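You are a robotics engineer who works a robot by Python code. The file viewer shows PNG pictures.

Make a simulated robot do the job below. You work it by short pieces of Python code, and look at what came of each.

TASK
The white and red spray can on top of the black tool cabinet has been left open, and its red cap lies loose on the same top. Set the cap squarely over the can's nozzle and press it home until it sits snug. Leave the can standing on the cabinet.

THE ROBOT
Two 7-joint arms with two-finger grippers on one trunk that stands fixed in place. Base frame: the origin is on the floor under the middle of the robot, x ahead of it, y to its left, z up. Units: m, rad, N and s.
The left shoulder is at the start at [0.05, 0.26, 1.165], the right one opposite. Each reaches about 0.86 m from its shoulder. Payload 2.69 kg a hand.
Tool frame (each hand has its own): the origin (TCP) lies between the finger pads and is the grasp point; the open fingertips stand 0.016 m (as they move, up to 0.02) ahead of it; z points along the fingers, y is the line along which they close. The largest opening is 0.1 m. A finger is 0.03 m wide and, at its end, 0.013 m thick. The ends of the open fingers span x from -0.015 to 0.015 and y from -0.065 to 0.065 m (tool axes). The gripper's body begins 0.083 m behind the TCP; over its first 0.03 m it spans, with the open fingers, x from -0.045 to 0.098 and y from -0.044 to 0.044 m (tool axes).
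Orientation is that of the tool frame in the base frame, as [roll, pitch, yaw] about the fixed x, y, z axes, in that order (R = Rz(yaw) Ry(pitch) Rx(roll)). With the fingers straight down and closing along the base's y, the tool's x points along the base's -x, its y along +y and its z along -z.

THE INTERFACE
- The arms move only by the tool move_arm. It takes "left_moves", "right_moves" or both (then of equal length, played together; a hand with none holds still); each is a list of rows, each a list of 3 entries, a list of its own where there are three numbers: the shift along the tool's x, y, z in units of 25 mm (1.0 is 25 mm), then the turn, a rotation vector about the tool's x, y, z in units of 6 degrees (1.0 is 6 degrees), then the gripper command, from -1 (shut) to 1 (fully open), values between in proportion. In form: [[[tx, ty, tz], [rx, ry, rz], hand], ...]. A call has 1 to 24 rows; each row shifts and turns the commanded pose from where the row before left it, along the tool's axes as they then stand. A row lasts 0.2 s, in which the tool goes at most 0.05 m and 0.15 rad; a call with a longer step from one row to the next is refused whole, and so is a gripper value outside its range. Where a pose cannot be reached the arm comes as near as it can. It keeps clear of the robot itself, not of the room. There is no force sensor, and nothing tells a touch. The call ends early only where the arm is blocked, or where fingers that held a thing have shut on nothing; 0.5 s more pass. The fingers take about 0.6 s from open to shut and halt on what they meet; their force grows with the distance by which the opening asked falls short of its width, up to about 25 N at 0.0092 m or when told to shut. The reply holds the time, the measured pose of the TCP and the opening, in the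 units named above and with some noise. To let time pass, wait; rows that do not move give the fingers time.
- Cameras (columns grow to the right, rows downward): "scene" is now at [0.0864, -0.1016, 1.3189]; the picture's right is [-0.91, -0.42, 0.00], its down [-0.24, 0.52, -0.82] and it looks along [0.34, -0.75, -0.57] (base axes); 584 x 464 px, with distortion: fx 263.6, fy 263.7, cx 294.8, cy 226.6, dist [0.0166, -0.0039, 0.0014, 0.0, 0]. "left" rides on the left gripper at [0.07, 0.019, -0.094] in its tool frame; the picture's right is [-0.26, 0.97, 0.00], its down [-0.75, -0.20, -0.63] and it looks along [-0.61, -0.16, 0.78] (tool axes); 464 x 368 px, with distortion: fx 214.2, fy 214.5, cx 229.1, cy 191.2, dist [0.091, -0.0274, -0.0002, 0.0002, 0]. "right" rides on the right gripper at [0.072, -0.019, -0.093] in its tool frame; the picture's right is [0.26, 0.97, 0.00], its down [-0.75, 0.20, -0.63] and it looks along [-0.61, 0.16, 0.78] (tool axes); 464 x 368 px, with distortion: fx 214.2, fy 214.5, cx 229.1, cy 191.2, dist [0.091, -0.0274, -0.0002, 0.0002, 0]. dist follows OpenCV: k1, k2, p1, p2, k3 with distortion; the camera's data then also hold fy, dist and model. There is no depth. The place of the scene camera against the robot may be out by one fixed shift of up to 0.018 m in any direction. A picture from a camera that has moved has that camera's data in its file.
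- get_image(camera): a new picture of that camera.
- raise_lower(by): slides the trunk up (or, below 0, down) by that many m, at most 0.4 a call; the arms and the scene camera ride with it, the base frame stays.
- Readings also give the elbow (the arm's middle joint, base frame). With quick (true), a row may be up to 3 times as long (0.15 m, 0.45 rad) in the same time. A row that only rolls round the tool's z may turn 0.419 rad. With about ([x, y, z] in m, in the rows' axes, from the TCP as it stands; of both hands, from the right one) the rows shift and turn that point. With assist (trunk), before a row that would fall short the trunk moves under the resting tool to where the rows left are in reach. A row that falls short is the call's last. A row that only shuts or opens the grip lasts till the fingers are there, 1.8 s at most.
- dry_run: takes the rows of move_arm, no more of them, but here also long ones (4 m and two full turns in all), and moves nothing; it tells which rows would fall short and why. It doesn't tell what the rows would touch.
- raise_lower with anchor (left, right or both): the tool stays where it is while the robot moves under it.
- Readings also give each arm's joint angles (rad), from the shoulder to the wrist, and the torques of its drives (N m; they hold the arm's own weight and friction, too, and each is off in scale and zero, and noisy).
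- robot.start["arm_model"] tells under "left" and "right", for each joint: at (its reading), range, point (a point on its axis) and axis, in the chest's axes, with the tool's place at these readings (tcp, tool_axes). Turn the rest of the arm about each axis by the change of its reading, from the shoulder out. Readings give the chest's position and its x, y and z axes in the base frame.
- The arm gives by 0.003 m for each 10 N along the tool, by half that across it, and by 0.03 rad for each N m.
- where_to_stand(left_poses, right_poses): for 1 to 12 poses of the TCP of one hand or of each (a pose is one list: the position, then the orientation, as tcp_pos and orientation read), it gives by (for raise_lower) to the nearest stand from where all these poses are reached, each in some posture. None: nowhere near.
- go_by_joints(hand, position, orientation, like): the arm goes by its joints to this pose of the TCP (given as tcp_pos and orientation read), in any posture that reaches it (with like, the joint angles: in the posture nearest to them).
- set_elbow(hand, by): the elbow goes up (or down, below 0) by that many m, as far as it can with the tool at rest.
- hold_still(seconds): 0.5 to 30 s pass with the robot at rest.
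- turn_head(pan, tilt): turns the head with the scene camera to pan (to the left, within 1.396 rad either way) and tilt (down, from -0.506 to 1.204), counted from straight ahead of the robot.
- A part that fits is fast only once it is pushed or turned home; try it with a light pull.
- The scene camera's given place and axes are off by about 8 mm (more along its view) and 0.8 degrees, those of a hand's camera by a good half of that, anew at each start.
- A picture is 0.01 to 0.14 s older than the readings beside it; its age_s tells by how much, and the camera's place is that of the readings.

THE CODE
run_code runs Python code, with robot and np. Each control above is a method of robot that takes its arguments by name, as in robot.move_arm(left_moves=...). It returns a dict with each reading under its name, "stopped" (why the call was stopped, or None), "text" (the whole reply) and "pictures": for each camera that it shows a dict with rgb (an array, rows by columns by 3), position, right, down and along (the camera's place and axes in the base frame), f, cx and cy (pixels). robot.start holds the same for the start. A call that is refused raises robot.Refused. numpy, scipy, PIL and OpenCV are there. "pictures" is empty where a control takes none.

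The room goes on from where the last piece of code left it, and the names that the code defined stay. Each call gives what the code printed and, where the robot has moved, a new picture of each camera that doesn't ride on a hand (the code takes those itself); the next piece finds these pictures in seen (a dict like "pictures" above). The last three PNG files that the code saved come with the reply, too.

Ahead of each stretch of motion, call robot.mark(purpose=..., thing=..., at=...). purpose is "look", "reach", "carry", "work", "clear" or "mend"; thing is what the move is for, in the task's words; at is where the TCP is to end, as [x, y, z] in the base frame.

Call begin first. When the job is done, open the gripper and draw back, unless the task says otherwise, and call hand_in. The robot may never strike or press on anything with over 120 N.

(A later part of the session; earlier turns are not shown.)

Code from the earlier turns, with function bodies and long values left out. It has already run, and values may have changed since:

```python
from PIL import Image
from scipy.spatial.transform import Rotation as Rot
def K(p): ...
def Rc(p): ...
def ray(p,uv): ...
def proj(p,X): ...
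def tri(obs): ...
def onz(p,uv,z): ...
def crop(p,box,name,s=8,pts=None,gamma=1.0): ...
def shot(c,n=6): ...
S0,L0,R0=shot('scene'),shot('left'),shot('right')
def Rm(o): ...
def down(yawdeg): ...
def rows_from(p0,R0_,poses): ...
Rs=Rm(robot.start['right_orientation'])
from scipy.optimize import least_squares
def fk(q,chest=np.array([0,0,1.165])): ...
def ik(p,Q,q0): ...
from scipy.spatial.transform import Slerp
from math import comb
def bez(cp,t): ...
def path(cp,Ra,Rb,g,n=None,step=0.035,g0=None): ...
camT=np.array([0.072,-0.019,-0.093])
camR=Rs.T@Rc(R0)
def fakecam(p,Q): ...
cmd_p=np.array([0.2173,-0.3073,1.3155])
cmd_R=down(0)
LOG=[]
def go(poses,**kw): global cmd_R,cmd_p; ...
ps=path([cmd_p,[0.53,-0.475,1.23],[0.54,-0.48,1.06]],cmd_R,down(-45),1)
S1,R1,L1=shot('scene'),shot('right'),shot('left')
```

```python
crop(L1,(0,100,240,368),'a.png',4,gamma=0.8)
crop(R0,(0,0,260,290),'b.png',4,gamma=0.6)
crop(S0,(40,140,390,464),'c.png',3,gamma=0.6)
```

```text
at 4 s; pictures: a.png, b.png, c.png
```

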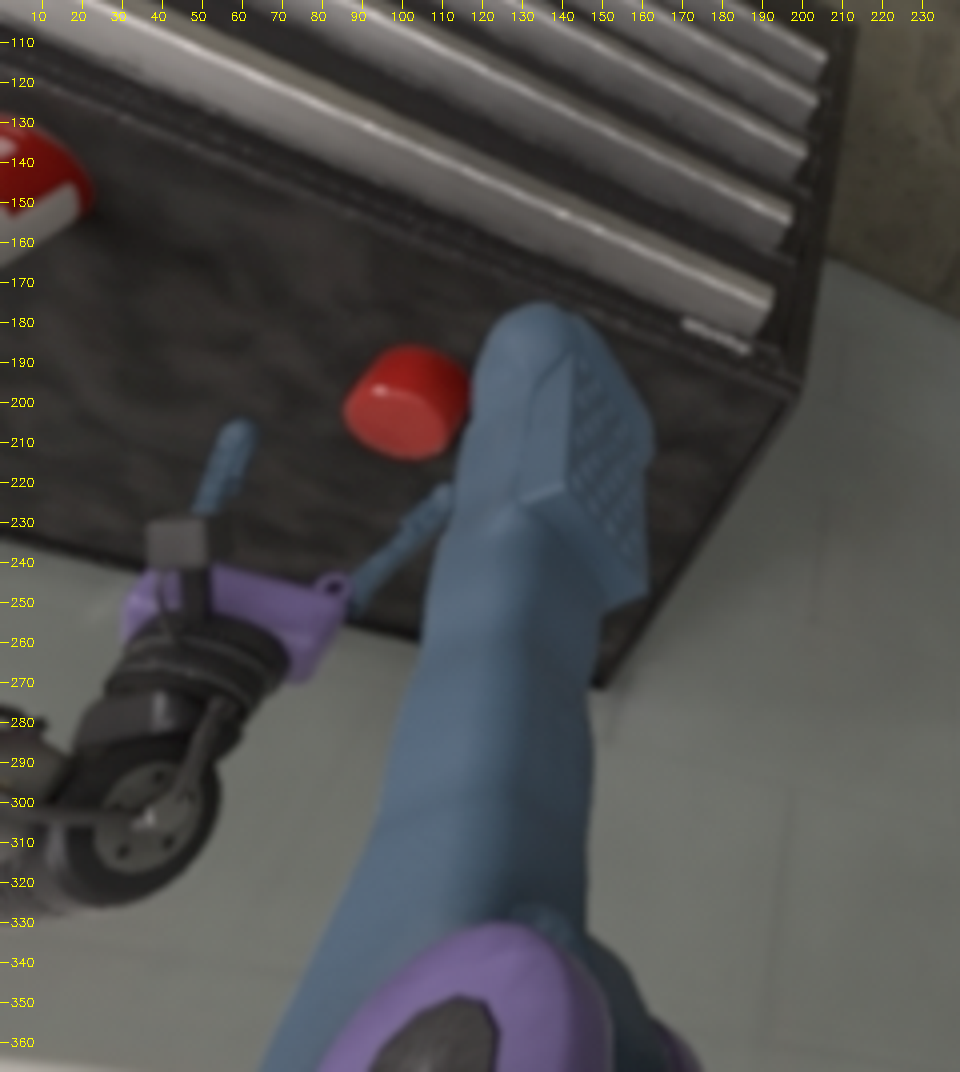

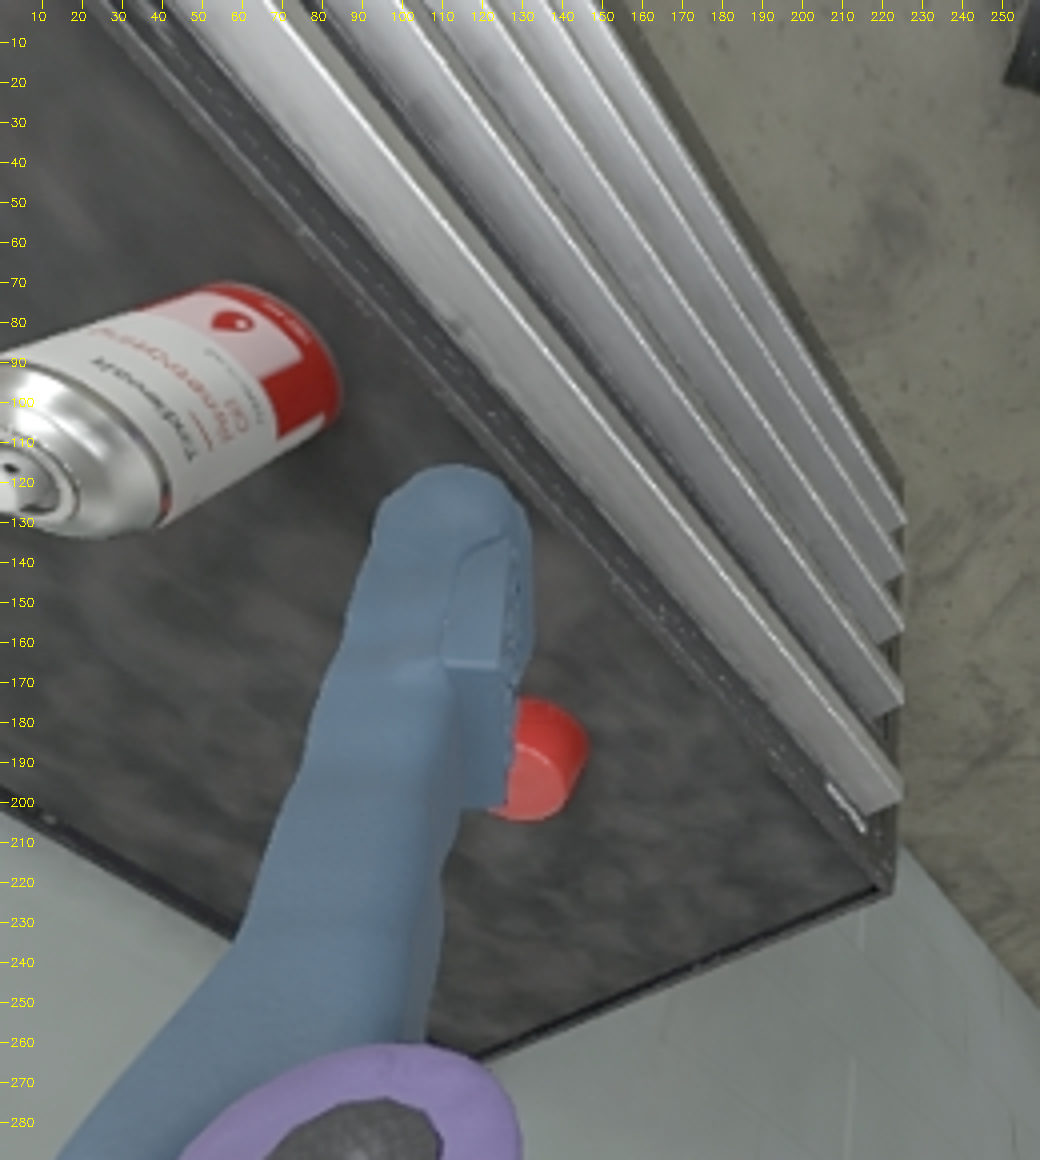

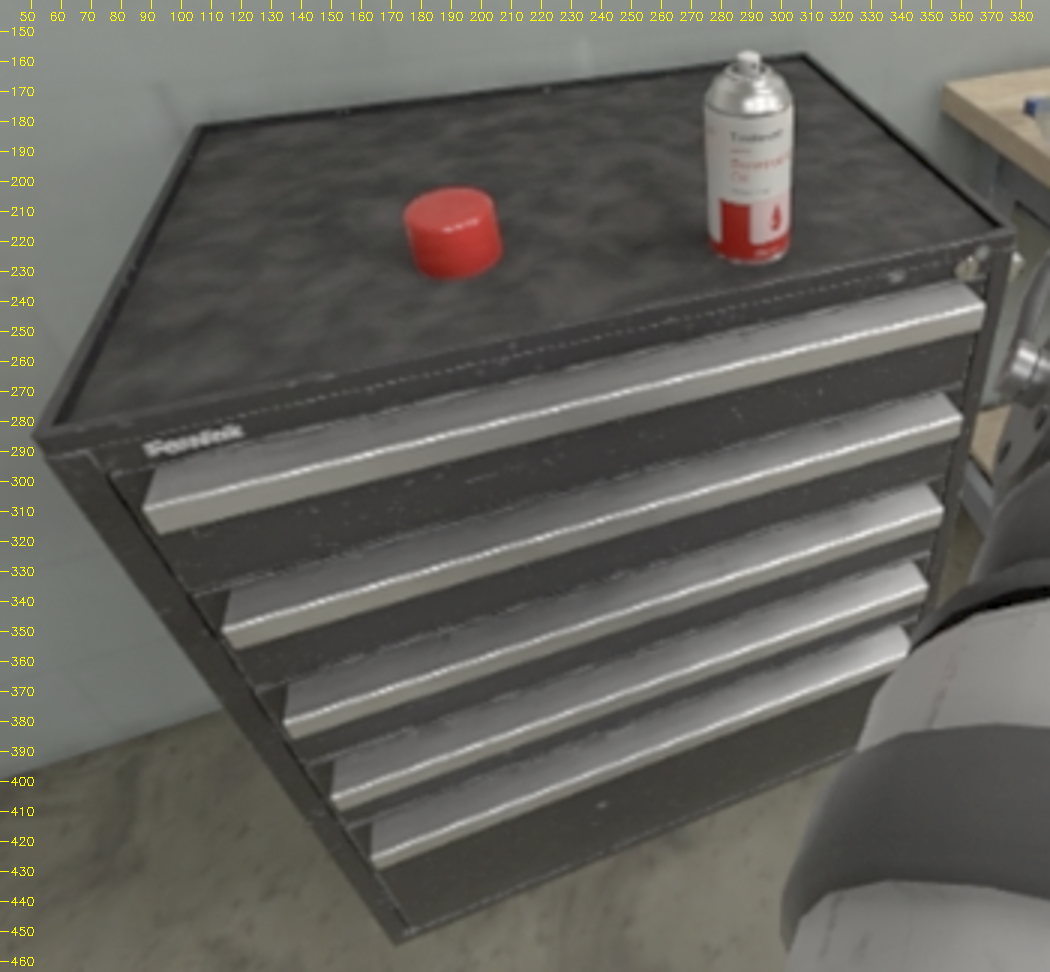

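```python
from scipy.ndimage import map_coordinates,gaussian_filter
from scipy.spatial import ConvexHull
def red_contour(p,c,n=72,rmax=150,skip=None):
    im=p['rgb'].astype(float);f=im[...,0]-0.5*(im[...,1]+im[...,2])*0.6
    out=[]
    for a in np.linspace(0,2*np.pi,n,endpoint=False):
        d=np.array([np.cos(a),np.sin(a)]);t=np.arange(0,rmax,0.1);X=np.array(c)+t[:,None]*d
        red=map_coordinates(im[...,0]/(im[...,1]+5),[X[:,1],X[:,0]],order=1)
        i=np.argmax(red<1.25)
        v=map_coordinates(f,[X[:,1],X[:,0]],order=3);g=-np.gradient(v)
        lo=max(i-25,0);j=lo+np.argmax(g[lo:i+15]);q=X[j]
        if skip is None or not skip(q): out.append(q)
    return np.array(out)
TH=np.linspace(0,2*np.pi,120,endpoint=False)
def ring(c,r,z,Q=np.eye(3)): return np.array(c)+np.c_[r*np.cos(TH),r*np.sin(TH),np.full_like(TH,z)]@Q.T
def capmodel(c,r,h,Q=np.eye(3),fil=0.004,taper=0.0):
    return np.vstack([ring(c,r,0,Q)]+[ring(c,r-taper-fil+fil*np.cos(a),h-fil+fil*np.sin(a),Q) for a in np.linspace(0,np.pi/2,6)])
def sil_res(uv,pts):
    E=ConvexHull(uv).equations;return (pts@E[:,:2].T+E[:,2]).max(1)
cS1=red_contour(S1,(191,217),36);cR1=red_contour(R1,(231,122),72);cL1=red_contour(L1,(101,200),36,skip=lambda q:q[0]>113)
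cR0=red_contour(R0,(134,190),36,skip=lambda q:q[0]<131)
camRn=np.array([[0.2588,0.9659,0],[-0.7507,0.2011,-0.6293],[-0.6079,0.1629,0.7771]]).T
U,_,Vt=np.linalg.svd(camRn);camRn=U@Vt
print(np.degrees(Rot.from_matrix(camRn.T@down(-45).T@Rc(R1)).as_rotvec()),down(-45).T@(R1['position']-cmd_p))
def adj(p,d):
    c=dict(p);M=Rc(p);c['position']=p['position']+M@d[:3];M=M@Rot.from_rotvec(d[3:6]).as_matrix();c['right'],c['down'],c['along']=M.T;return c
def handcam(p,Q):
    c=dict(R0);c['position']=p+Q@camT;M=Q@camRn;c['right'],c['down'],c['along']=M.T;return c
def toolpose(c):
    Q=Rc(c)@camRn.T;return c['position']-Q@camT,Q
T0=(np.array([0.2173,-0.3073,1.3155]),down(0));T1=(np.array([0.5399,-0.4797,1.0605]),down(-44.85))
print(toolpose(R1)[0],Rot.from_matrix(toolpose(R1)[1]).as_euler('xyz'))
H0,H1=handcam(*T0),handcam(*T1);HT=handcam(np.zeros(3),np.eye(3))
Lm=dict(L1)
for k in ['position','right','down','along']: Lm[k]=(L0[k]+L1[k])/2
corr=[{'S':(290.8,161.5),'R0':(2,116.5)},{'S':(290,207.3),'R0':(64,94.5)},{'S':(279.8,205.7),'R0':(69,109.3),'L':(3,154.3)},
 {'S':(279.8,220),'R0':(80,103),'L':(17,145.5)},{'S':(290,221),'R0':(75,88.7)},{'S':(50.5,285.5),'L':(200,196.5),'R0':(222.5,222.7)},
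 {'S':(105,181),'L':(151,272)},{'S':(88,310),'R0':(224.5,195.5),'L':(192,174.5)},{'S':(114,350),'R0':(225,174.5),'L':(197.3,153.7)},{'S':(134.5,380.7),'R0':(225.3,156.5),'L':(201,138)},
 {'S':(150.3,405.7),'R0':(225.5,142),'L':(203.7,125)},{'S':(163.7,426.5),'R0':(225.7,130),'L':(206,114)},{'S':(221.8,169.6),'R0':(12,204.3)}]
cams0={'S':S1,'L':Lm,'R0':H0}
X0=np.array([tri([(cams0[k],np.array(v,float)) for k,v in c.items()])[0] for c in corr])
def res1(x,show=False):
    dS,dL,dR=x[:6],x[6:12],x[12:18];cap=x[18:24];fg=x[24:30];X=x[30:].reshape(-1,3)
    C={'S':adj(S1,dS),'L':adj(Lm,dL),'R0':adj(H0,dR),'R1':adj(H1,dR),'T':adj(HT,dR)}
    o={}
    o['prior']=np.r_[dS[:3]/0.009,dS[3:]/0.01,dL[:3]/0.003,dL[3:]/0.006,dR[:3]/0.003,dR[3:]/0.006,(cap[5]-0.004)/0.002,(fg[1]-0.048)/0.004]
    o['pts']=np.concatenate([(proj(C[k],X[i])[0]-v)/0.7 for i,c in enumerate(corr) for k,v in c.items()])
    M=capmodel(cap[:3],cap[3],cap[4],fil=cap[5])
    o['sil']=np.concatenate([sil_res(proj(C[k],M),c)/0.7 for k,c in [('S',cS1),('L',cL1),('R0',cR0),('R1',cR1)]])
    a,b,c,d,e,f=fg
    F=np.array([[a,-b,c],[-a,-b,c],[a,b,c],[-a,b,c],[d,-e,f],[d,e,f]])
    o['fing']=(proj(C['T'],F)-[(123.8,165.5),(126.2,201.3),(307.5,203.5),(289,230.3),(88.3,292.3),(331.8,320.8)]).ravel()/0.8
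    W=lambda v:T1[0]+np.array(v)@T1[1].T
    o['fS']=np.r_[(proj(C['S'],W(F[4:]))-[(195.3,152.7),(161.3,155.8)]).ravel()/0.5,(proj(C['L'],W(F[5]))-[(82.5,245.7)]).ravel()/0.5,
       (proj(C['S'],W([[0,.058,.009],[0,-.058,.009]]))-[(159.5,194.3),(215,186.0)]).ravel()/1.0,(proj(C['L'],W([0,-.058,.009]))-[(58.5,208.5)]).ravel()/1.0]
    if show:
        for k,v in o.items(): print(k,np.sqrt(np.mean(v**2)).round(2),np.round(v,1) if k!='sil' else '')
    return np.concatenate(list(o.values()))
x0=np.r_[np.zeros(18),0.54,-0.48,0.955,0.034,0.047,0.004,0.012,0.048,-0.02,0.015,0.035,-0.075,X0.ravel()]
sol=least_squares(res1,x0,x_scale=0.01,loss='soft_l1');x1=sol.x;res1(x1,True)
sd=np.sqrt(np.diag(np.linalg.inv(sol.jac.T@sol.jac)))
for i in range(5): print(x1[6*i:6*i+6],sd[6*i:6*i+6])
print(x1[30:].reshape(-1,3))
```

```text
[-0.0809  0.1384 -0.2084] [ 0.0731 -0.0202 -0.0938]
[ 0.5386 -0.4799  1.0609] [-3.1416  0.0015  2.3605]
prior 1.03 [-1.5  0.2  0.1  0.9 -0.3 -1.3 -0.   0.4  1.4  0.2  0.1  0.   1.8  2.4
 -1.9  0.1  0.3  0.8  0.3 -1. ]
pts 0.63 [ 0.1  0.   0.   0.1 -0.2 -0.1 -0.  -0.2 -0.7  0.6 -0.3  0.3 -0.4 -0.5
 -0.3  0.5  0.1 -0.2 -0.4  0.5 -0.2 -0.  -0.  -0.1  0.   0.2 -0.4  2.8
  0.5 -0.6  0.1 -0.1  0.2 -0.1  0.6  0.5  0.4  3.6 -0.3  0.4  0.2  0.4
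  0.2  0.3 -0.5  0.5 -0.1  0.2 -0.2  0.1 -0.5  0.   0.   0.   0.   0.
 -0.   0.  -0.  -0.1  0.1 -0.3  0.1  0.2  0.5  0.2  0.1  0.4]
sil 0.24 
fing 0.37 [ 0.2 -0.1 -0.7 -0.2 -0.4 -0.1  0.   0.3 -0.   0.5  0.1 -0.7]
fS 0.65 [-0.4 -0.2  0.2  0.1  0.4  0.7 -0.2 -0.7 -0.5  0.1  1.5  1.1]
[-0.0133  0.0015  0.0008  0.009  -0.0029 -0.0128] [0.0038 0.0036 0.003  0.0052 0.0057 0.0042]
[-0.0001  0.0011  0.0042  0.0013  0.0003  0.0003] [0.0024 0.0025 0.0036 0.0036 0.0037 0.0038]
[ 0.0054  0.0072 -0.0057  0.0008  0.0021  0.0045] [0.0002 0.0013 0.0018 0.0022 0.0022 0.0027]
[ 0.5427 -0.4724  0.9609  0.0321  0.0461  0.0045] [0.0011 0.0009 0.0021 0.0003 0.0011 0.0017]
[ 0.0107  0.0439 -0.0212  0.0142  0.0316 -0.0764] [0.0003 0.0008 0.002  0.0011 0.0006 0.0018]
[[ 0.3336 -0.5826  1.1169]
 [ 0.3244 -0.5583  1.02  ]
 [ 0.3512 -0.558   1.0165]
 [ 0.352  -0.559   0.977 ]
 [ 0.3256 -0.5607  0.9816]
 [ 0.6194 -0.2126  0.9678]
 [ 0.923  -0.522   0.9786]
 [ 0.5612 -0.2215  0.9226]
 [ 0.5626 -0.2214  0.796 ]
 [ 0.5637 -0.2223  0.6686]
 [ 0.5636 -0.222   0.5417]
 [ 0.5628 -0.2218  0.4126]
 [ 0.6916 -0.7757  0.9641]]
at 4 s; pictures: none, as the robot has not moved
```

```python
corr=[c for i,c in enumerate(corr) if i not in (5,6)]
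X0=np.delete(x1[30:].reshape(-1,3),[5,6],0)
def res1b(x):
    r=res1(x);r[6:9]*=0.6;r[12:15]*=0.6;return r
sol=least_squares(res1b,np.r_[x1[:30],X0.ravel()],x_scale=0.01,loss='soft_l1');x1=sol.x;res1(x1,True)
sd=np.sqrt(np.diag(np.linalg.inv(sol.jac.T@sol.jac)))
for i in range(5): print(x1[6*i:6*i+6],sd[6*i:6*i+6])
print(x1[30:].reshape(-1,3))
CS=adj(S1,x1[:6]);CR0=adj(H0,x1[12:18]);CR0['rgb']=R0['rgb']
rimS=np.array([(275.3,173.5),(279,176.6),(284,178),(289,178.3),(294,177.9),(299,176.4),(302.8,173.5)])
rimR=np.array([(2,89.6),(10,90.7),(20,95),(28,101.2),(35,109.5),(39.5,118),(41,125)])
botS=np.array([(277,221.5),(280,225),(284.5,226.7),(289,227.2),(294,226.7),(299,224.6),(301.8,221.5)])
botR=np.array([(55,70),(62,71),(70,75),(78,82.5),(83,90),(85,97)])
def f(v):
    c=[v[0],v[1],0]
    return np.r_[sil_res(proj(CS,ring(c,v[2],v[3])),rimS),sil_res(proj(CR0,ring(c,v[2],v[3])),rimR),sil_res(proj(CS,ring(c,v[2],v[4])),botS),sil_res(proj(CR0,ring(c,v[2],v[4])),botR)]
s=least_squares(f,[0.335,-0.59,0.033,1.08,0.96]);print(s.x,np.round(s.fun,1));can=s.x
o,d=ray(CS,(289,158.6));t=((can[:2]-o[:2])@d[:2])/(d[:2]@d[:2]);print('nozzle top',o+t*d)
c=[can[0],can[1],0]
crop(CS,(255,145,325,240),'a.png',10,pts=proj(CS,np.vstack([ring(c,can[2],can[3]),ring(c,can[2],can[4])])))
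crop(CR0,(0,55,100,145),'b.png',10,pts=proj(CR0,np.vstack([ring(c,can[2],can[3]),ring(c,can[2],can[4])])))
```

```text
prior 1.09 [-1.6  0.2  0.2  1.  -0.2 -1.2 -0.1  0.4  1.8  0.2 -0.1 -0.1  1.8  2.5
 -2.   0.   0.3  0.8  0.3 -1. ]
pts 0.54 [ 0.2  0.1  0.   0.1 -0.1 -0.  -0.  -0.1 -0.7  0.6 -0.3  0.4 -0.4 -0.6
 -0.2  0.4  0.1 -0.2 -0.4  0.5 -0.1 -0.  -0.  -0.1  0.6  0.5  0.5  3.5
 -0.3  0.4  0.2  0.4  0.2  0.3 -0.4  0.5 -0.1  0.2 -0.2  0.1 -0.5  0.
  0.  -0.   0.1  0.   0.   0.1  0.  -0.1  0.2 -0.3  0.2  0.2  0.4  0.2
  0.1  0.4]
sil 0.24 
fing 0.37 [ 0.2 -0.  -0.6 -0.1 -0.4 -0.2  0.1  0.3 -0.   0.5  0.1 -0.8]
fS 0.63 [-0.4 -0.3  0.1  0.1  0.3  0.8 -0.2 -0.5 -0.5  0.2  1.5  0.9]
[-0.014   0.0015  0.0014  0.0097 -0.0024 -0.012 ] [0.004  0.0041 0.0032 0.0058 0.006  0.0045]
[-0.0003  0.0012  0.0054  0.0013 -0.0007 -0.0004] [0.0032 0.0031 0.004  0.0041 0.0043 0.0042]
[ 0.0054  0.0075 -0.0059  0.0001  0.0016  0.0049] [0.0002 0.0013 0.0018 0.0023 0.0022 0.0027]
[ 0.5427 -0.4725  0.9615  0.0321  0.046   0.0045] [0.0011 0.0009 0.002  0.0003 0.0011 0.0017]
[ 0.0107  0.0438 -0.0216  0.0142  0.0316 -0.0768] [0.0003 0.0008 0.002  0.0011 0.0006 0.0018]
[[ 0.3341 -0.5831  1.1169]
 [ 0.3248 -0.5586  1.0201]
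 [ 0.3516 -0.5583  1.0167]
 [ 0.3523 -0.5592  0.9772]
 [ 0.3259 -0.5609  0.9817]
 [ 0.5608 -0.2219  0.9238]
 [ 0.5621 -0.2218  0.7978]
 [ 0.563  -0.2226  0.6712]
 [ 0.5628 -0.2224  0.5452]
 [ 0.5618 -0.2222  0.4171]
 [ 0.6918 -0.7761  0.9646]]
[ 0.3395 -0.5871  0.0314  1.0903  0.965 ] [ 0.1  0.3  0.4  0.2  0.1 -0.3 -0.7 -0.4  0.3  0.6  0.2 -0.4 -0.7 -0.1
  0.   0.  -0.1 -0.1 -0.2 -0.4 -0.4  0.4  0.3  0.2 -0.1  0.2  0.6]
nozzle top [ 0.3404 -0.5867  1.1211]
at 4 s; pictures: a.png, b.png
```

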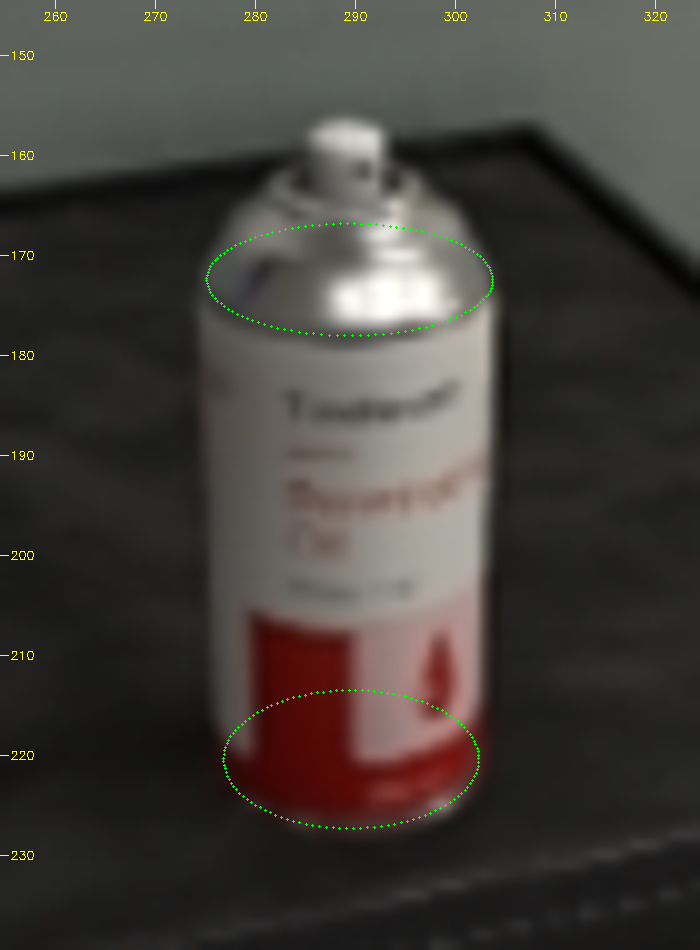

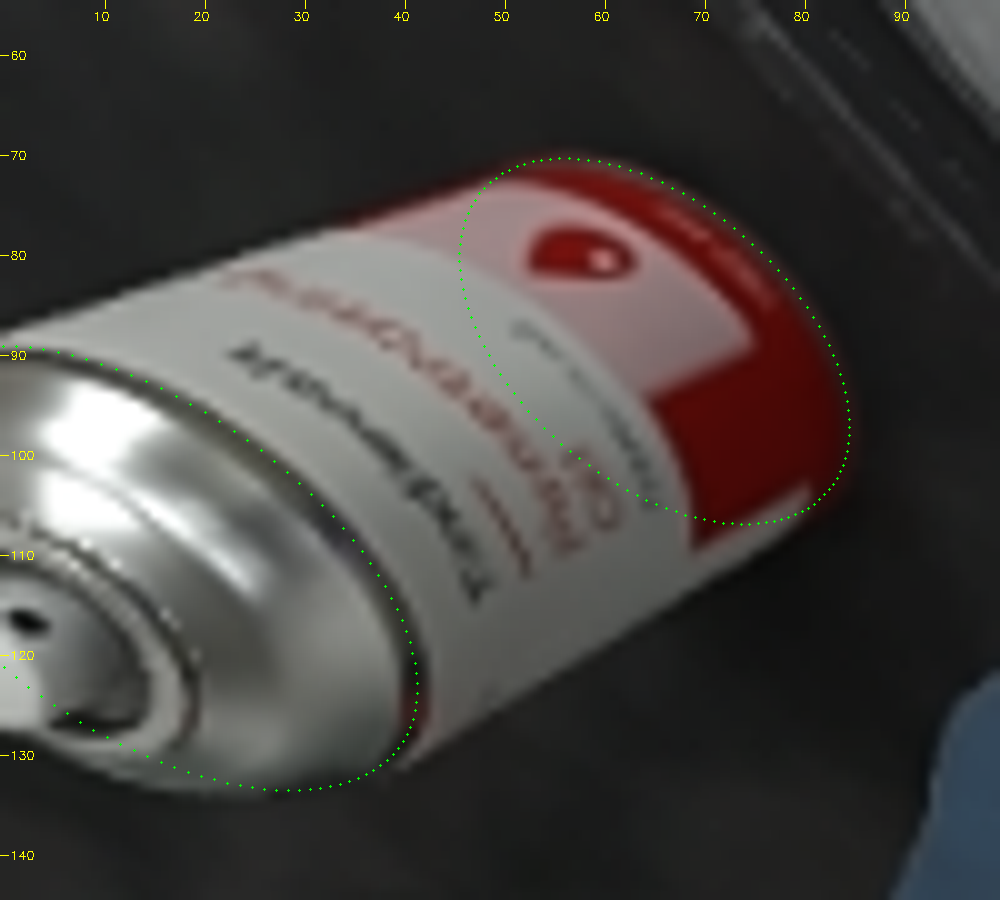

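```python
Q=down(-45)
G=np.array([0.5428,-0.4728,0.9895])
robot.mark(purpose='reach',thing='red cap',at=G.tolist())
r=go(path([cmd_p,G+[0,0,0.04],G],Q,Q,1,n=4))
S2,R2,L2=shot('scene'),shot('right'),shot('left')
print(toolpose(R2)[0],Rot.from_matrix(toolpose(R2)[1]).as_euler('xyz'))
def bestpose(c,r):
    a,A=toolpose(c);b,B=np.array(r['right_tcp_pos']),Rm(r['right_orientation'])
    return (a+b)/2,Rot.from_matrix([A,B]).mean().as_matrix()
T2=bestpose(R2,r);C=adj(handcam(*T2),x1[12:18])
M=capmodel(x1[18:21],x1[21],x1[22],fil=x1[23]);uv=proj(C,M);uv=uv[ConvexHull(uv).vertices]
crop(R2,(80,80,380,320),'a.png',4,pts=uv)
crop(S2,(145,135,245,245),'b.png',8)
```

```text
stopped None cmd [ 0.5428 -0.4728  0.9895]
time_s 4.8
right_tcp_pos [0.5438, -0.4746, 0.9905]
right_orientation [3.141, -0.001, 2.361]
right_width 0.0998
right_joint angles [-0.864, 2.353, 0.412, 1.318, -0.906, 1.18, -2.257]
right_joint torques [17.07, 9.58, 2.98, -5.58, -0.08, -0.2, 0.0]
right_elbow [0.2419, -0.4883, 1.3069]
chest position [0.0002, 0.0001, 1.165]
[ 0.5413 -0.4731  0.9899] [-3.1409 -0.0002  2.3592]
at 5 s; pictures: scene, a.png, b.png
```

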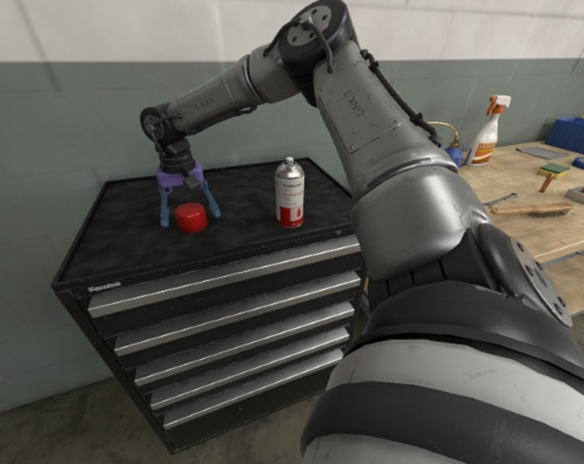

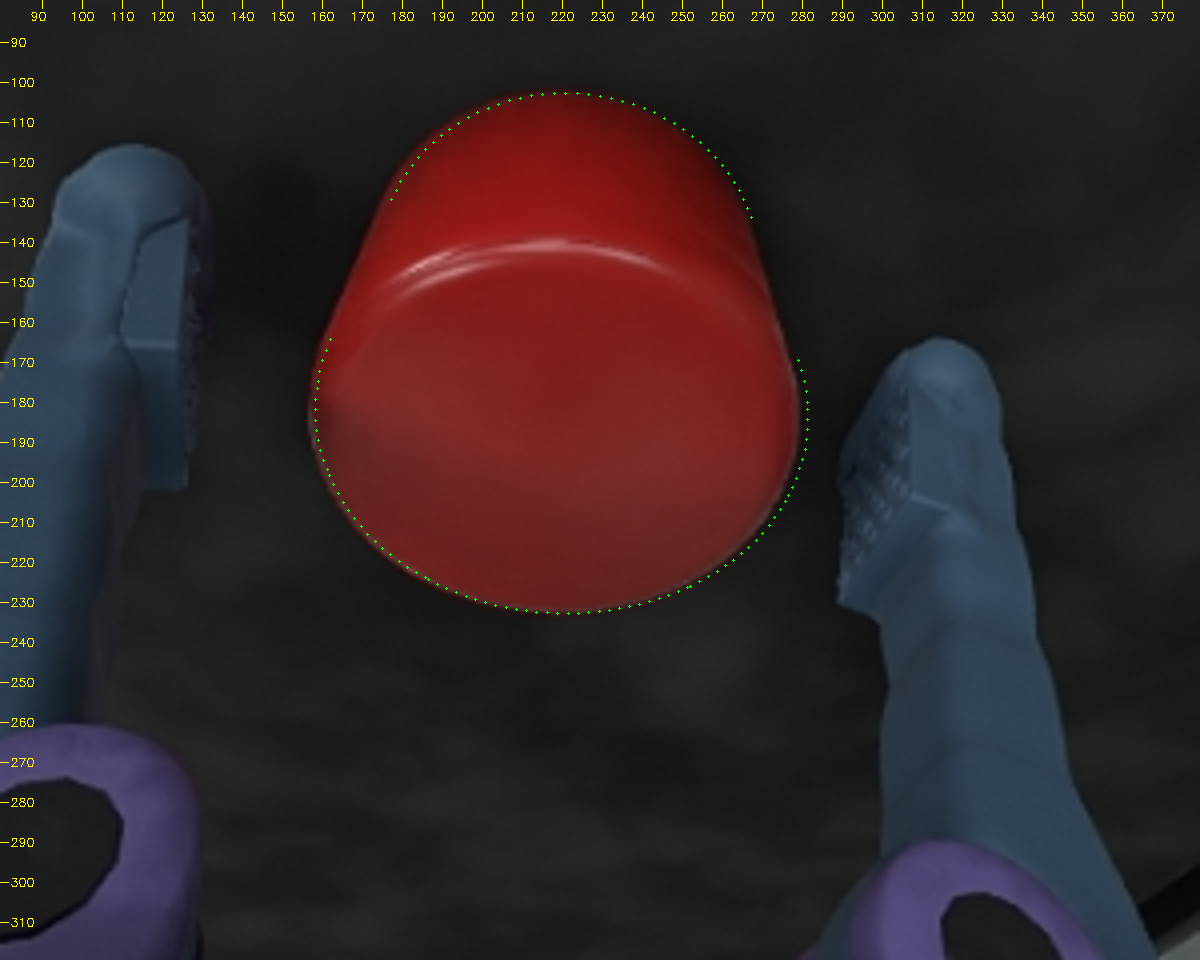

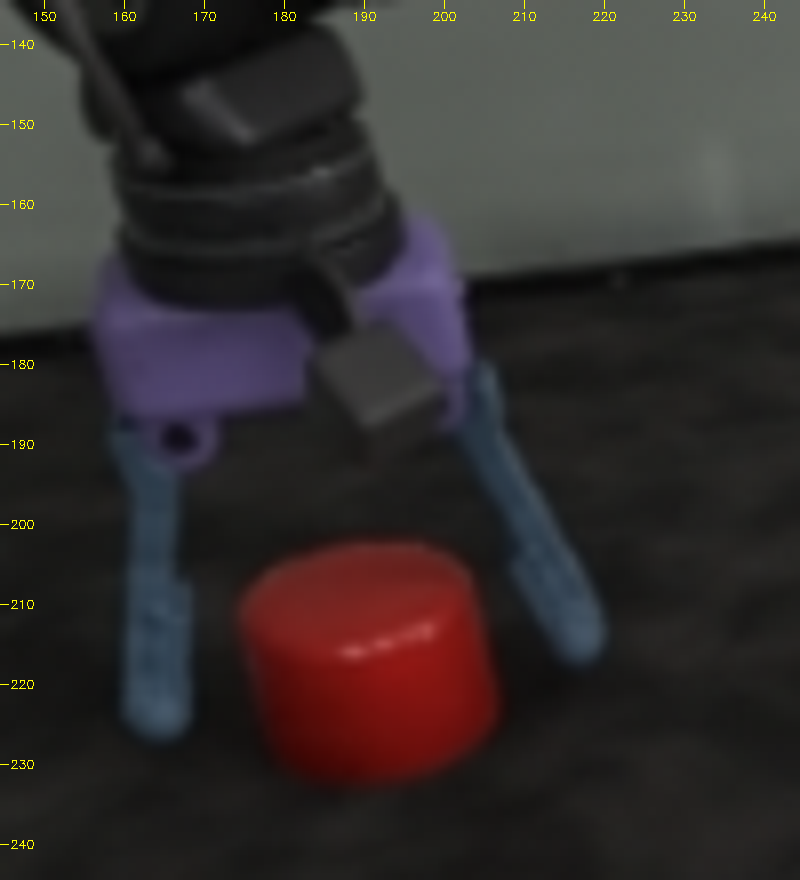

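```python
r=go([(cmd_p,Q,-1)])
S3,R3,L3=shot('scene'),shot('right'),shot('left')
T3=bestpose(R3,r);print(T3[0])
crop(R3,(80,80,380,320),'a.png',4,pts=red_contour(R2,(219,175),90))
crop(S3,(145,135,245,245),'b.png',8)
```

```text
stopped None cmd [ 0.5428 -0.4728  0.9895]
time_s 5.8
right_tcp_pos [0.5436, -0.4746, 0.9904]
right_orientation [3.141, -0.001, 2.361]
right_width 0.0677
right_joint angles [-0.864, 2.353, 0.412, 1.318, -0.906, 1.18, -2.257]
right_joint torques [17.06, 10.1, 3.17, -5.6, -0.06, -0.08, 0.06]
right_elbow [0.2419, -0.4883, 1.3069]
chest position [0.0002, 0.0001, 1.165]
[ 0.5424 -0.4739  0.9901]
at 6 s; pictures: scene, a.png, b.png
```

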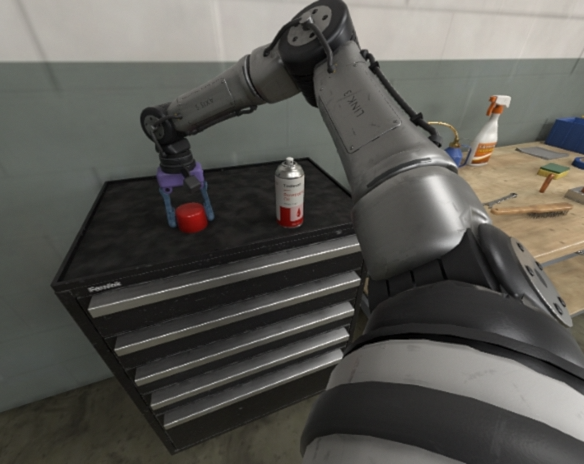

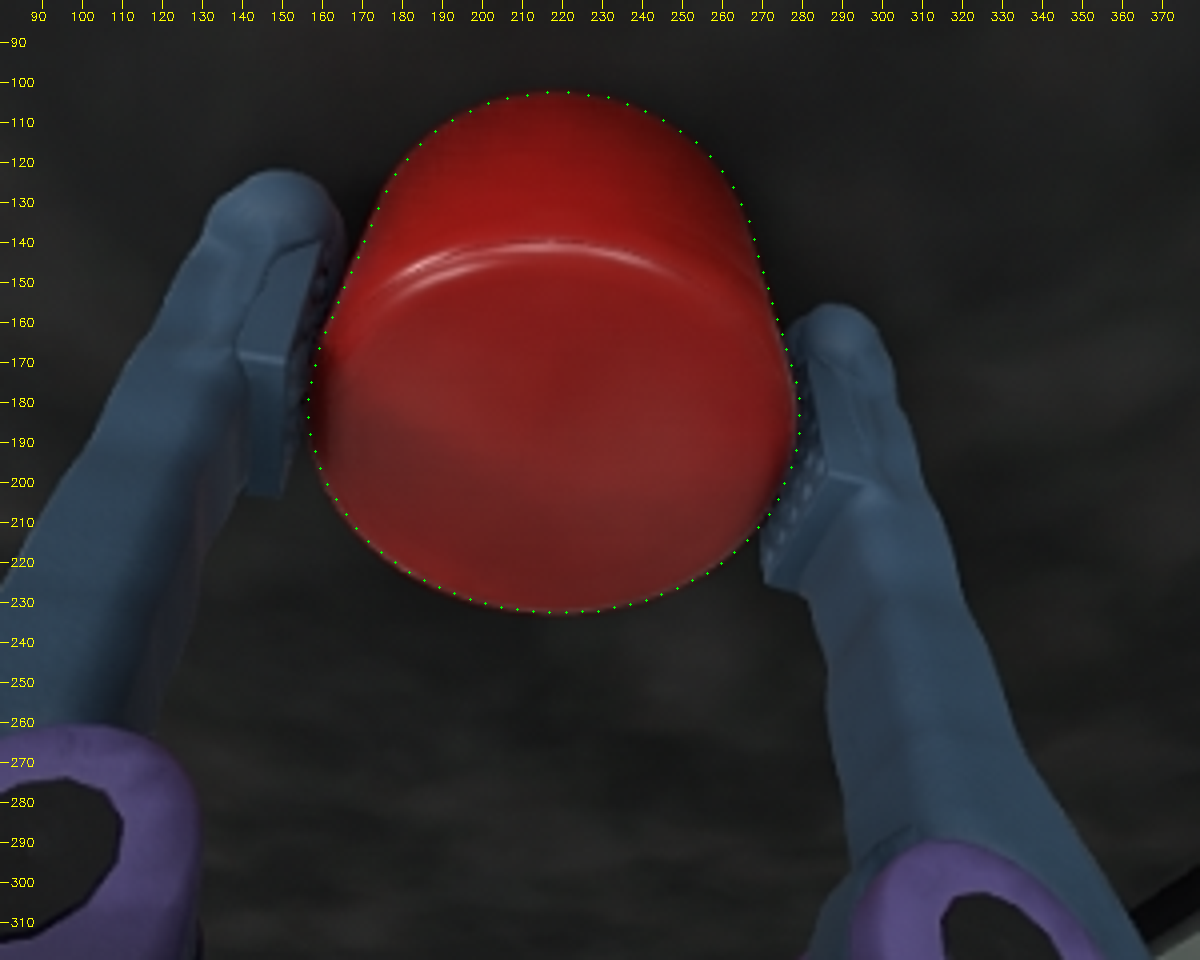

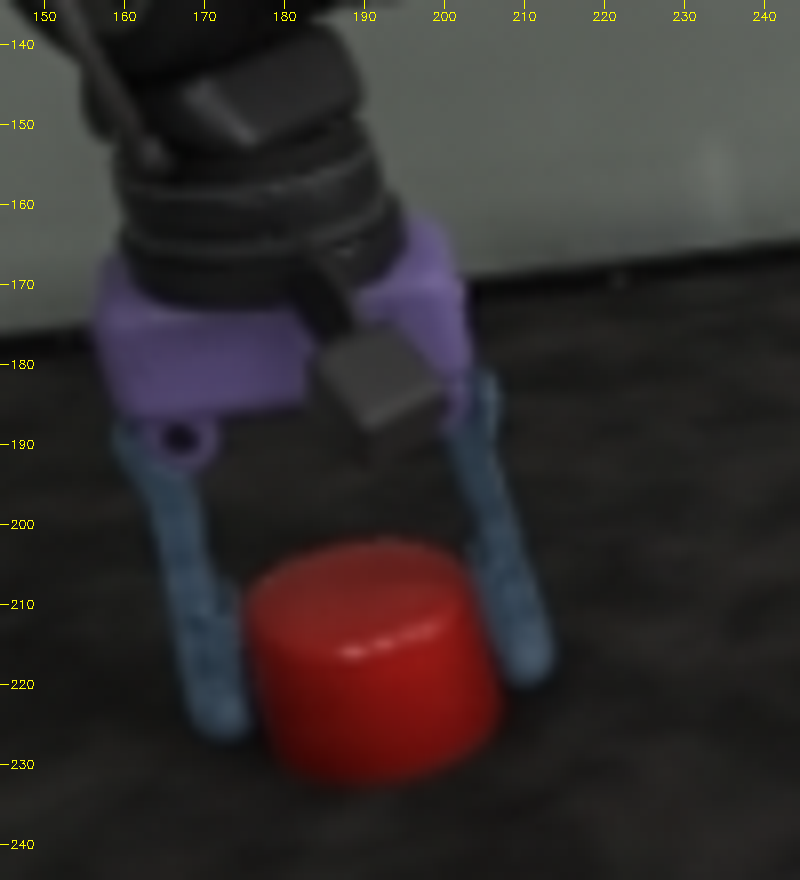

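```python
Hv=np.array([0.3397,-0.587,1.165])
ps=path([cmd_p,cmd_p+[0,0,0.17],Hv+[0.01,0.005,0.075],Hv],Q,Q,-1,step=0.033)
for p,_,_ in ps: print(p,round(np.linalg.norm(p[:2]-Hv[:2]),3))
d=robot.dry_run(right_moves=rows_from(cmd_p,cmd_R,ps))['text'];print(d)
ok=all(p[2]>=1.164 for p,_,_ in ps if np.linalg.norm(p[:2]-Hv[:2])<0.10)
if ok and 'every row' in d:
    robot.mark(purpose='carry',thing='red cap',at=[0.3397,-0.587,1.12])
    r=go(ps)
    S4,R4,L4=shot('scene'),shot('right'),shot('left')
    T4=bestpose(R4,r);print(T4[0],Rot.from_matrix(T4[1]).as_euler('xyz'))
    C=adj(handcam(*T4),x1[12:18]);c=[can[0],can[1],0]
    crop(R4,(110,20,340,250),'a.png',5,pts=np.vstack([red_contour(R2,(219,175),90),proj(C,ring(c,can[2],can[3])),proj(C,ring(c,can[2],can[4]))]))
    crop(S4,(245,95,335,235),'b.png',8)
```

```text
[ 0.5422 -0.4731  1.0059] 0.232
[ 0.5373 -0.4759  1.0382] 0.227
[ 0.5276 -0.4814  1.069 ] 0.216
[ 0.5135 -0.4894  1.0975] 0.199
[ 0.4957 -0.4994  1.1231] 0.179
[ 0.4749 -0.5111  1.1456] 0.155
[ 0.4517 -0.5243  1.1646] 0.128
[ 0.4263 -0.5386  1.1797] 0.099
[ 0.3992 -0.5538  1.19  ] 0.068
[ 0.3708 -0.5698  1.1929] 0.036
[ 0.3453 -0.584   1.1799] 0.006
[ 0.3397 -0.587   1.165 ] 0.0
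every row is in reach
stopped None cmd [ 0.3397 -0.587   1.165 ]
time_s 8.7
right_tcp_pos [0.3391, -0.5868, 1.1654]
right_orientation [3.141, -0.001, 2.363]
right_width 0.0677
right_joint angles [0.295, 2.037, -0.136, 1.595, -1.115, 1.735, -2.4]
right_joint torques [6.04, 20.64, 4.36, -3.95, -0.08, -0.09, 0.07]
right_elbow [0.0259, -0.5531, 1.3092]
chest position [0.0002, -0.0, 1.1652]
[ 0.3388 -0.5866  1.1655] [-3.1413 -0.0003  2.3615]
at 9 s; pictures: scene, a.png, b.png
```

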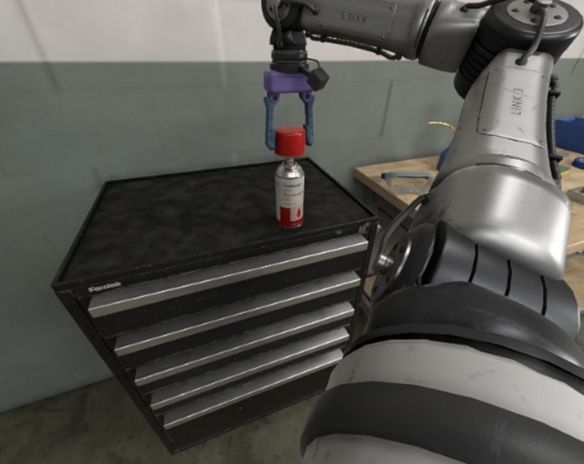

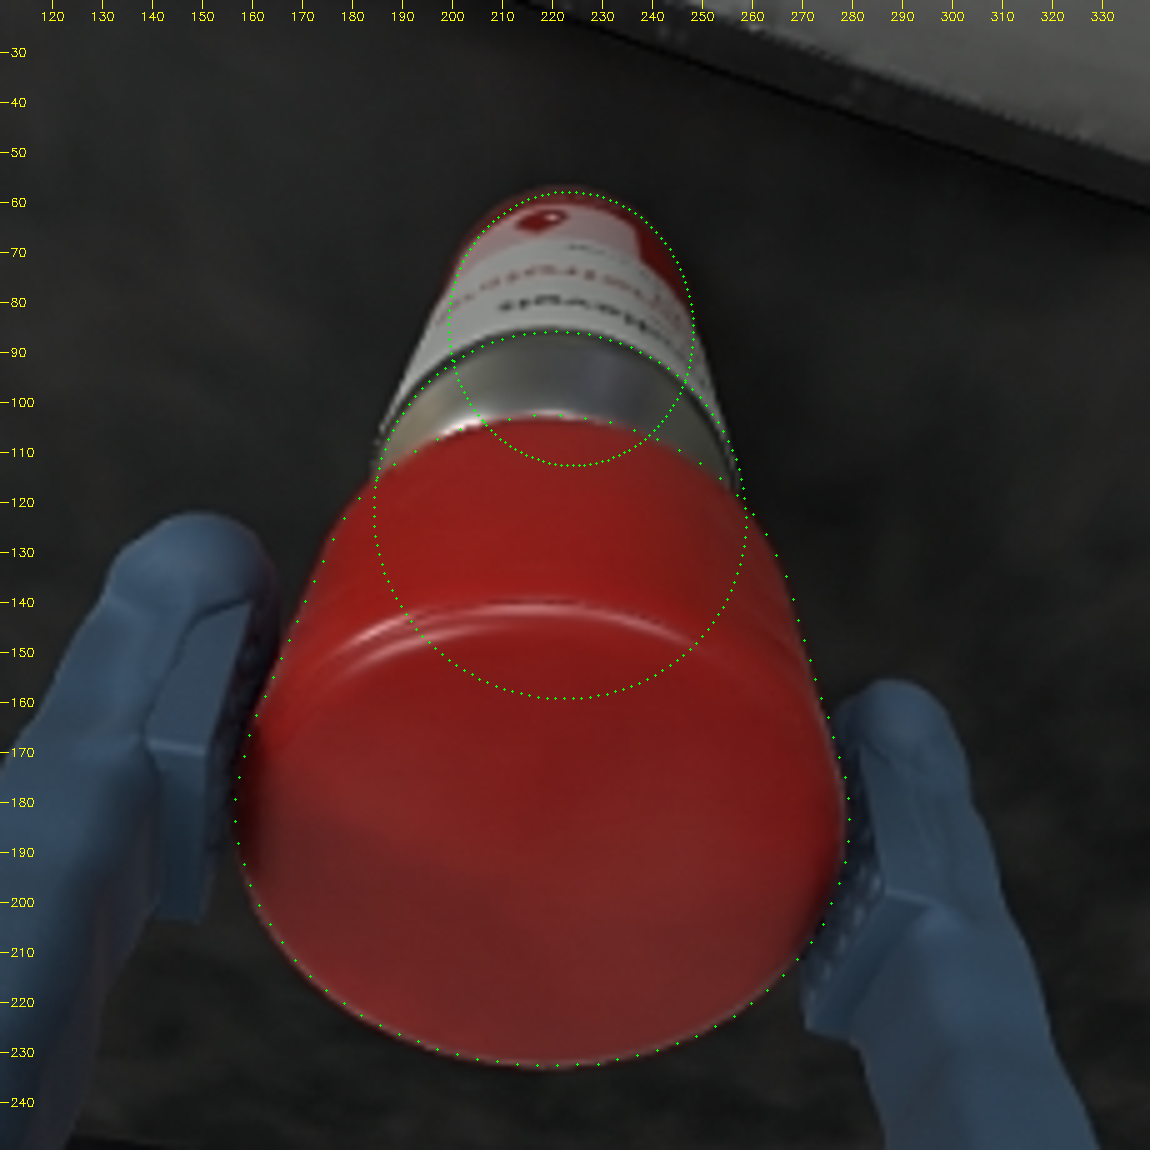

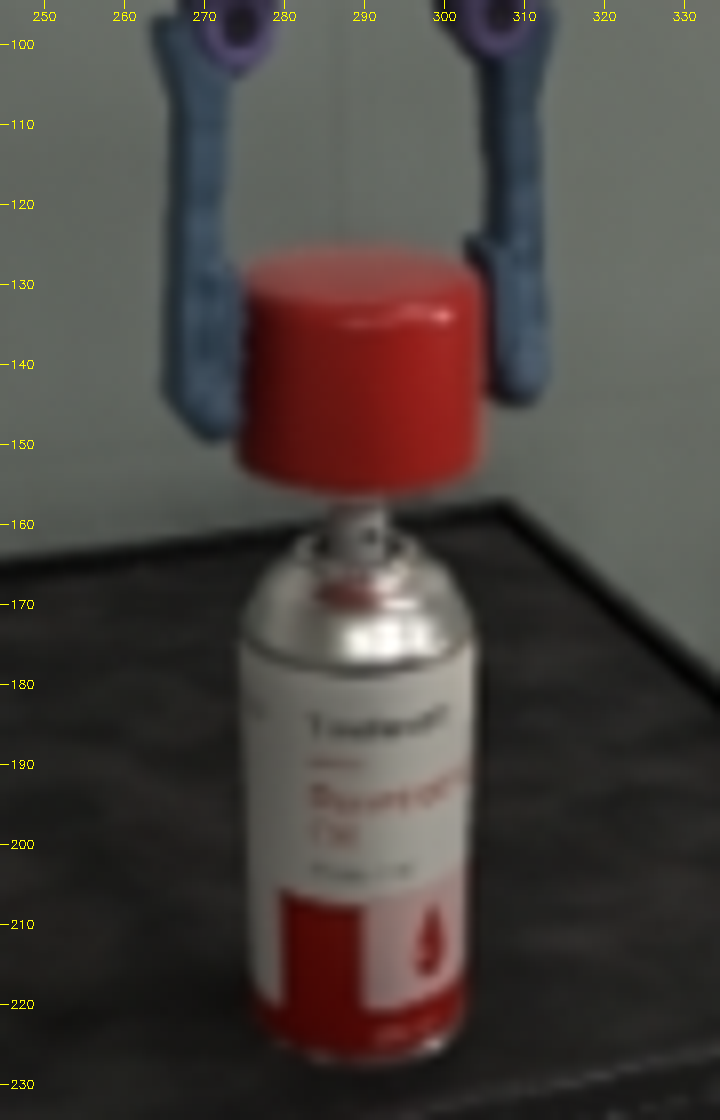

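```python
def refine(p,uv,nrm,mode,w=2.5,ch=None):
    im=p['rgb'].astype(float);im=im.mean(2) if ch is None else im[...,ch];out=[];t=np.arange(-w,w,0.05)
    for q,n in zip(uv,nrm):
        X=q+t[:,None]*n;v=map_coordinates(im,[X[:,1],X[:,0]],order=3,mode='nearest')
        j={'min':np.argmin(v),'fall':np.argmin(np.gradient(v)),'rise':np.argmax(np.gradient(v))}[mode];out.append(X[j])
    return np.array(out)
def arc_obs(C,p,c,r,z,span,mode,n=25,ch=None):
    a0=np.arctan2(*(C['position'][:2]-c[:2])[::-1]);a=a0+np.radians(np.linspace(-span,span,n))
    f=lambda a:proj(C,np.c_[c[0]+r*np.cos(a),c[1]+r*np.sin(a),np.full(n,z)])
    uv=f(a);tg=f(a+0.01)-uv;nr=np.c_[tg[:,1],-tg[:,0]];nr/=np.linalg.norm(nr,axis=1)[:,None]
    nr*=np.sign(((uv-proj(C,[c[0],c[1],z]))*nr).sum(1))[:,None];k=uv[:,0]>4
    return refine(p,uv[k],nr[k],mode,ch=ch)
def side_obs(C,p,c,r,zs):
    v=C['position'][:2]-c[:2];a0=np.arctan2(v[1],v[0]);da=np.arccos(r/np.linalg.norm(v));out=[]
    for s in (-1,1):
        a=a0+s*da;uv=proj(C,[[c[0]+r*np.cos(a),c[1]+r*np.sin(a),z] for z in zs]);tg=uv[-1]-uv[0];nr=np.array([tg[1],-tg[0]])/np.linalg.norm(tg)
        nr*=np.sign((uv[0]-proj(C,[c[0],c[1],zs[0]])[0])@nr);k=uv[:,0]>4
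        out.append(refine(p,uv[k],[nr]*k.sum(),'fall'))
    return np.vstack(out)
CR4=adj(handcam(*T4),x1[12:18])
rim={'S':arc_obs(CS,S4,can,can[2],can[3],55,'min',12),'R0':arc_obs(CR0,R0,can,can[2],can[3],65,'min'),'R4':arc_obs(CR4,R4,can,can[2],can[3],62,'min')}
zs=np.linspace(1.025,1.072,10)
side={'S':side_obs(CS,S4,can,0.032,zs),'R0':side_obs(CR0,R0,can,0.032,zs),'R4':side_obs(CR4,R4,can,0.032,zs)}
cR2=red_contour(R2,(219,175),72)
cR4=red_contour(R4,(219,175),72,skip=lambda q:(q[0]<170 and 135<q[1]<200) or (q[0]>265 and 155<q[1]<220) or q[1]<118)
cS4=red_contour(S4,(289,142),36,skip=lambda q:q[1]<150 or 284<q[0]<295)
Ts={'R0':T0,'R1':T1,'R2':((T2[0]*2+G)/3,T2[1]),'R4':((T4[0]*2+Hv)/3,T4[1])}
n1=len(x1)
def res2(x,show=False):
    dS,dL,dR=x[:6],x[6:12],x[12:18];cap=x[18:24];fg=x[24:30];X=x[30:n1].reshape(-1,3);cn=x[n1:n1+5];dT=x[n1+5:n1+29].reshape(4,6);tap=x[n1+29]
    TT={k:(T[0]+d[:3],Rot.from_rotvec(d[3:]).as_matrix()@T[1]) for (k,T),d in zip(Ts.items(),dT)}
    C={k:adj(handcam(*T),dR) for k,T in TT.items()};C.update(S=adj(S1,dS),L=adj(Lm,dL),T=adj(HT,dR))
    o={}
    o['prior']=np.r_[dS[:3]/0.01,dS[3:]/0.01,dL[:3]/0.005,dL[3:]/0.006,dR[:3]/0.005,dR[3:]/0.006,(cap[5]-0.004)/0.002,tap/0.001]
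    o['T']=(dT/[.0006,.0006,.0006,.0015,.0015,.0015]).ravel()
    o['pts']=np.concatenate([(proj(C[k],X[i])[0]-v)/0.7 for i,c in enumerate(corr) for k,v in c.items()])
    M=capmodel(cap[:3],cap[3],cap[4],fil=cap[5],taper=tap);mv=lambda M:(M-TT['R2'][0])@TT['R2'][1]@TT['R4'][1].T+TT['R4'][0]
    o['sil']=np.concatenate([sil_res(proj(C[k],M),c)/0.7 for k,c in [('S',cS1),('L',cL1),('R0',cR0),('R1',cR1),('R2',cR2)]])
    o['sil4']=np.r_[sil_res(proj(C['S'],mv(M)),cS4)/0.7,sil_res(proj(C['R4'],mv(M)),cR4)/0.7]
    c=[cn[0],cn[1],0]
    o['rim']=np.concatenate([sil_res(proj(C[k],ring(c,cn[2],cn[3])),v)/0.5 for k,v in rim.items()])
    o['side']=np.concatenate([sil_res(proj(C[k],np.vstack([ring(c,cn[4],1.01),ring(c,cn[4],1.085)])),v)/0.5 for k,v in side.items()])
    a,b,c,d,e,f=fg
    F=np.array([[a,-b,c],[-a,-b,c],[a,b,c],[-a,b,c],[d,-e,f],[d,e,f]])
    o['fing']=(proj(C['T'],F)-[(123.8,165.5),(126.2,201.3),(307.5,203.5),(289,230.3),(88.3,292.3),(331.8,320.8)]).ravel()/0.8
    W=lambda v,k='R1':TT[k][0]+np.array(v)@TT[k][1].T
    o['fS']=np.r_[(proj(C['S'],W(F[4:]))-[(195.3,152.7),(161.3,155.8)]).ravel()/0.5,(proj(C['L'],W(F[5]))-[(82.5,245.7)]).ravel()/0.5,
       (proj(C['S'],W(F[5],'R2'))-[(166.6,189.2)]).ravel()/0.5,(proj(C['S'],W(F[4:],'R4'))-[(306.9,96.2),(274.5,97.7)]).ravel()/0.5]
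    if show:
        for k,v in o.items(): print(k,np.sqrt(np.mean(v**2)).round(2),np.abs(v).max().round(1))
        print('cap rim centre now',mv(cap[:3]),'tcp',TT['R4'][0],'can',cn,'cap',cap,tap);return mv(cap[:3]),cn,C,TT
    return np.concatenate(list(o.values()))
sol=least_squares(res2,np.r_[x1,can[:4],0.032,np.zeros(25)],x_scale=0.01,loss='soft_l1',max_nfev=30);x2=sol.x
capnow,cn,CC,TT=res2(x2,True);print(x2[:18].reshape(3,6))
crop(R4,(170,45,275,135),'a.png',10,pts=np.vstack([rim['R4'],side['R4']]),gamma=0.7)
```

```text
prior 0.76 1.5
T 0.35 1.0
pts 0.55 3.5
sil 0.24 0.6
sil4 0.76 2.3
rim 1.46 7.1
side 0.31 0.7
fing 0.5 1.3
fS 0.52 1.1
cap rim centre now [ 0.3388 -0.586   1.1346] tcp [ 0.3396 -0.5868  1.1654] can [ 0.34   -0.588   0.0317  1.086   0.0323] cap [ 0.5419 -0.4724  0.9591  0.0325  0.0452  0.0045] 0.0004795564266990151
[[-0.0136  0.0041  0.003   0.0091 -0.0019 -0.0114]
 [ 0.     -0.0004  0.0076  0.0025 -0.0015  0.0005]
 [ 0.0053  0.0052 -0.0039  0.0003  0.0027  0.0067]]
at 9 s; pictures: a.png
```

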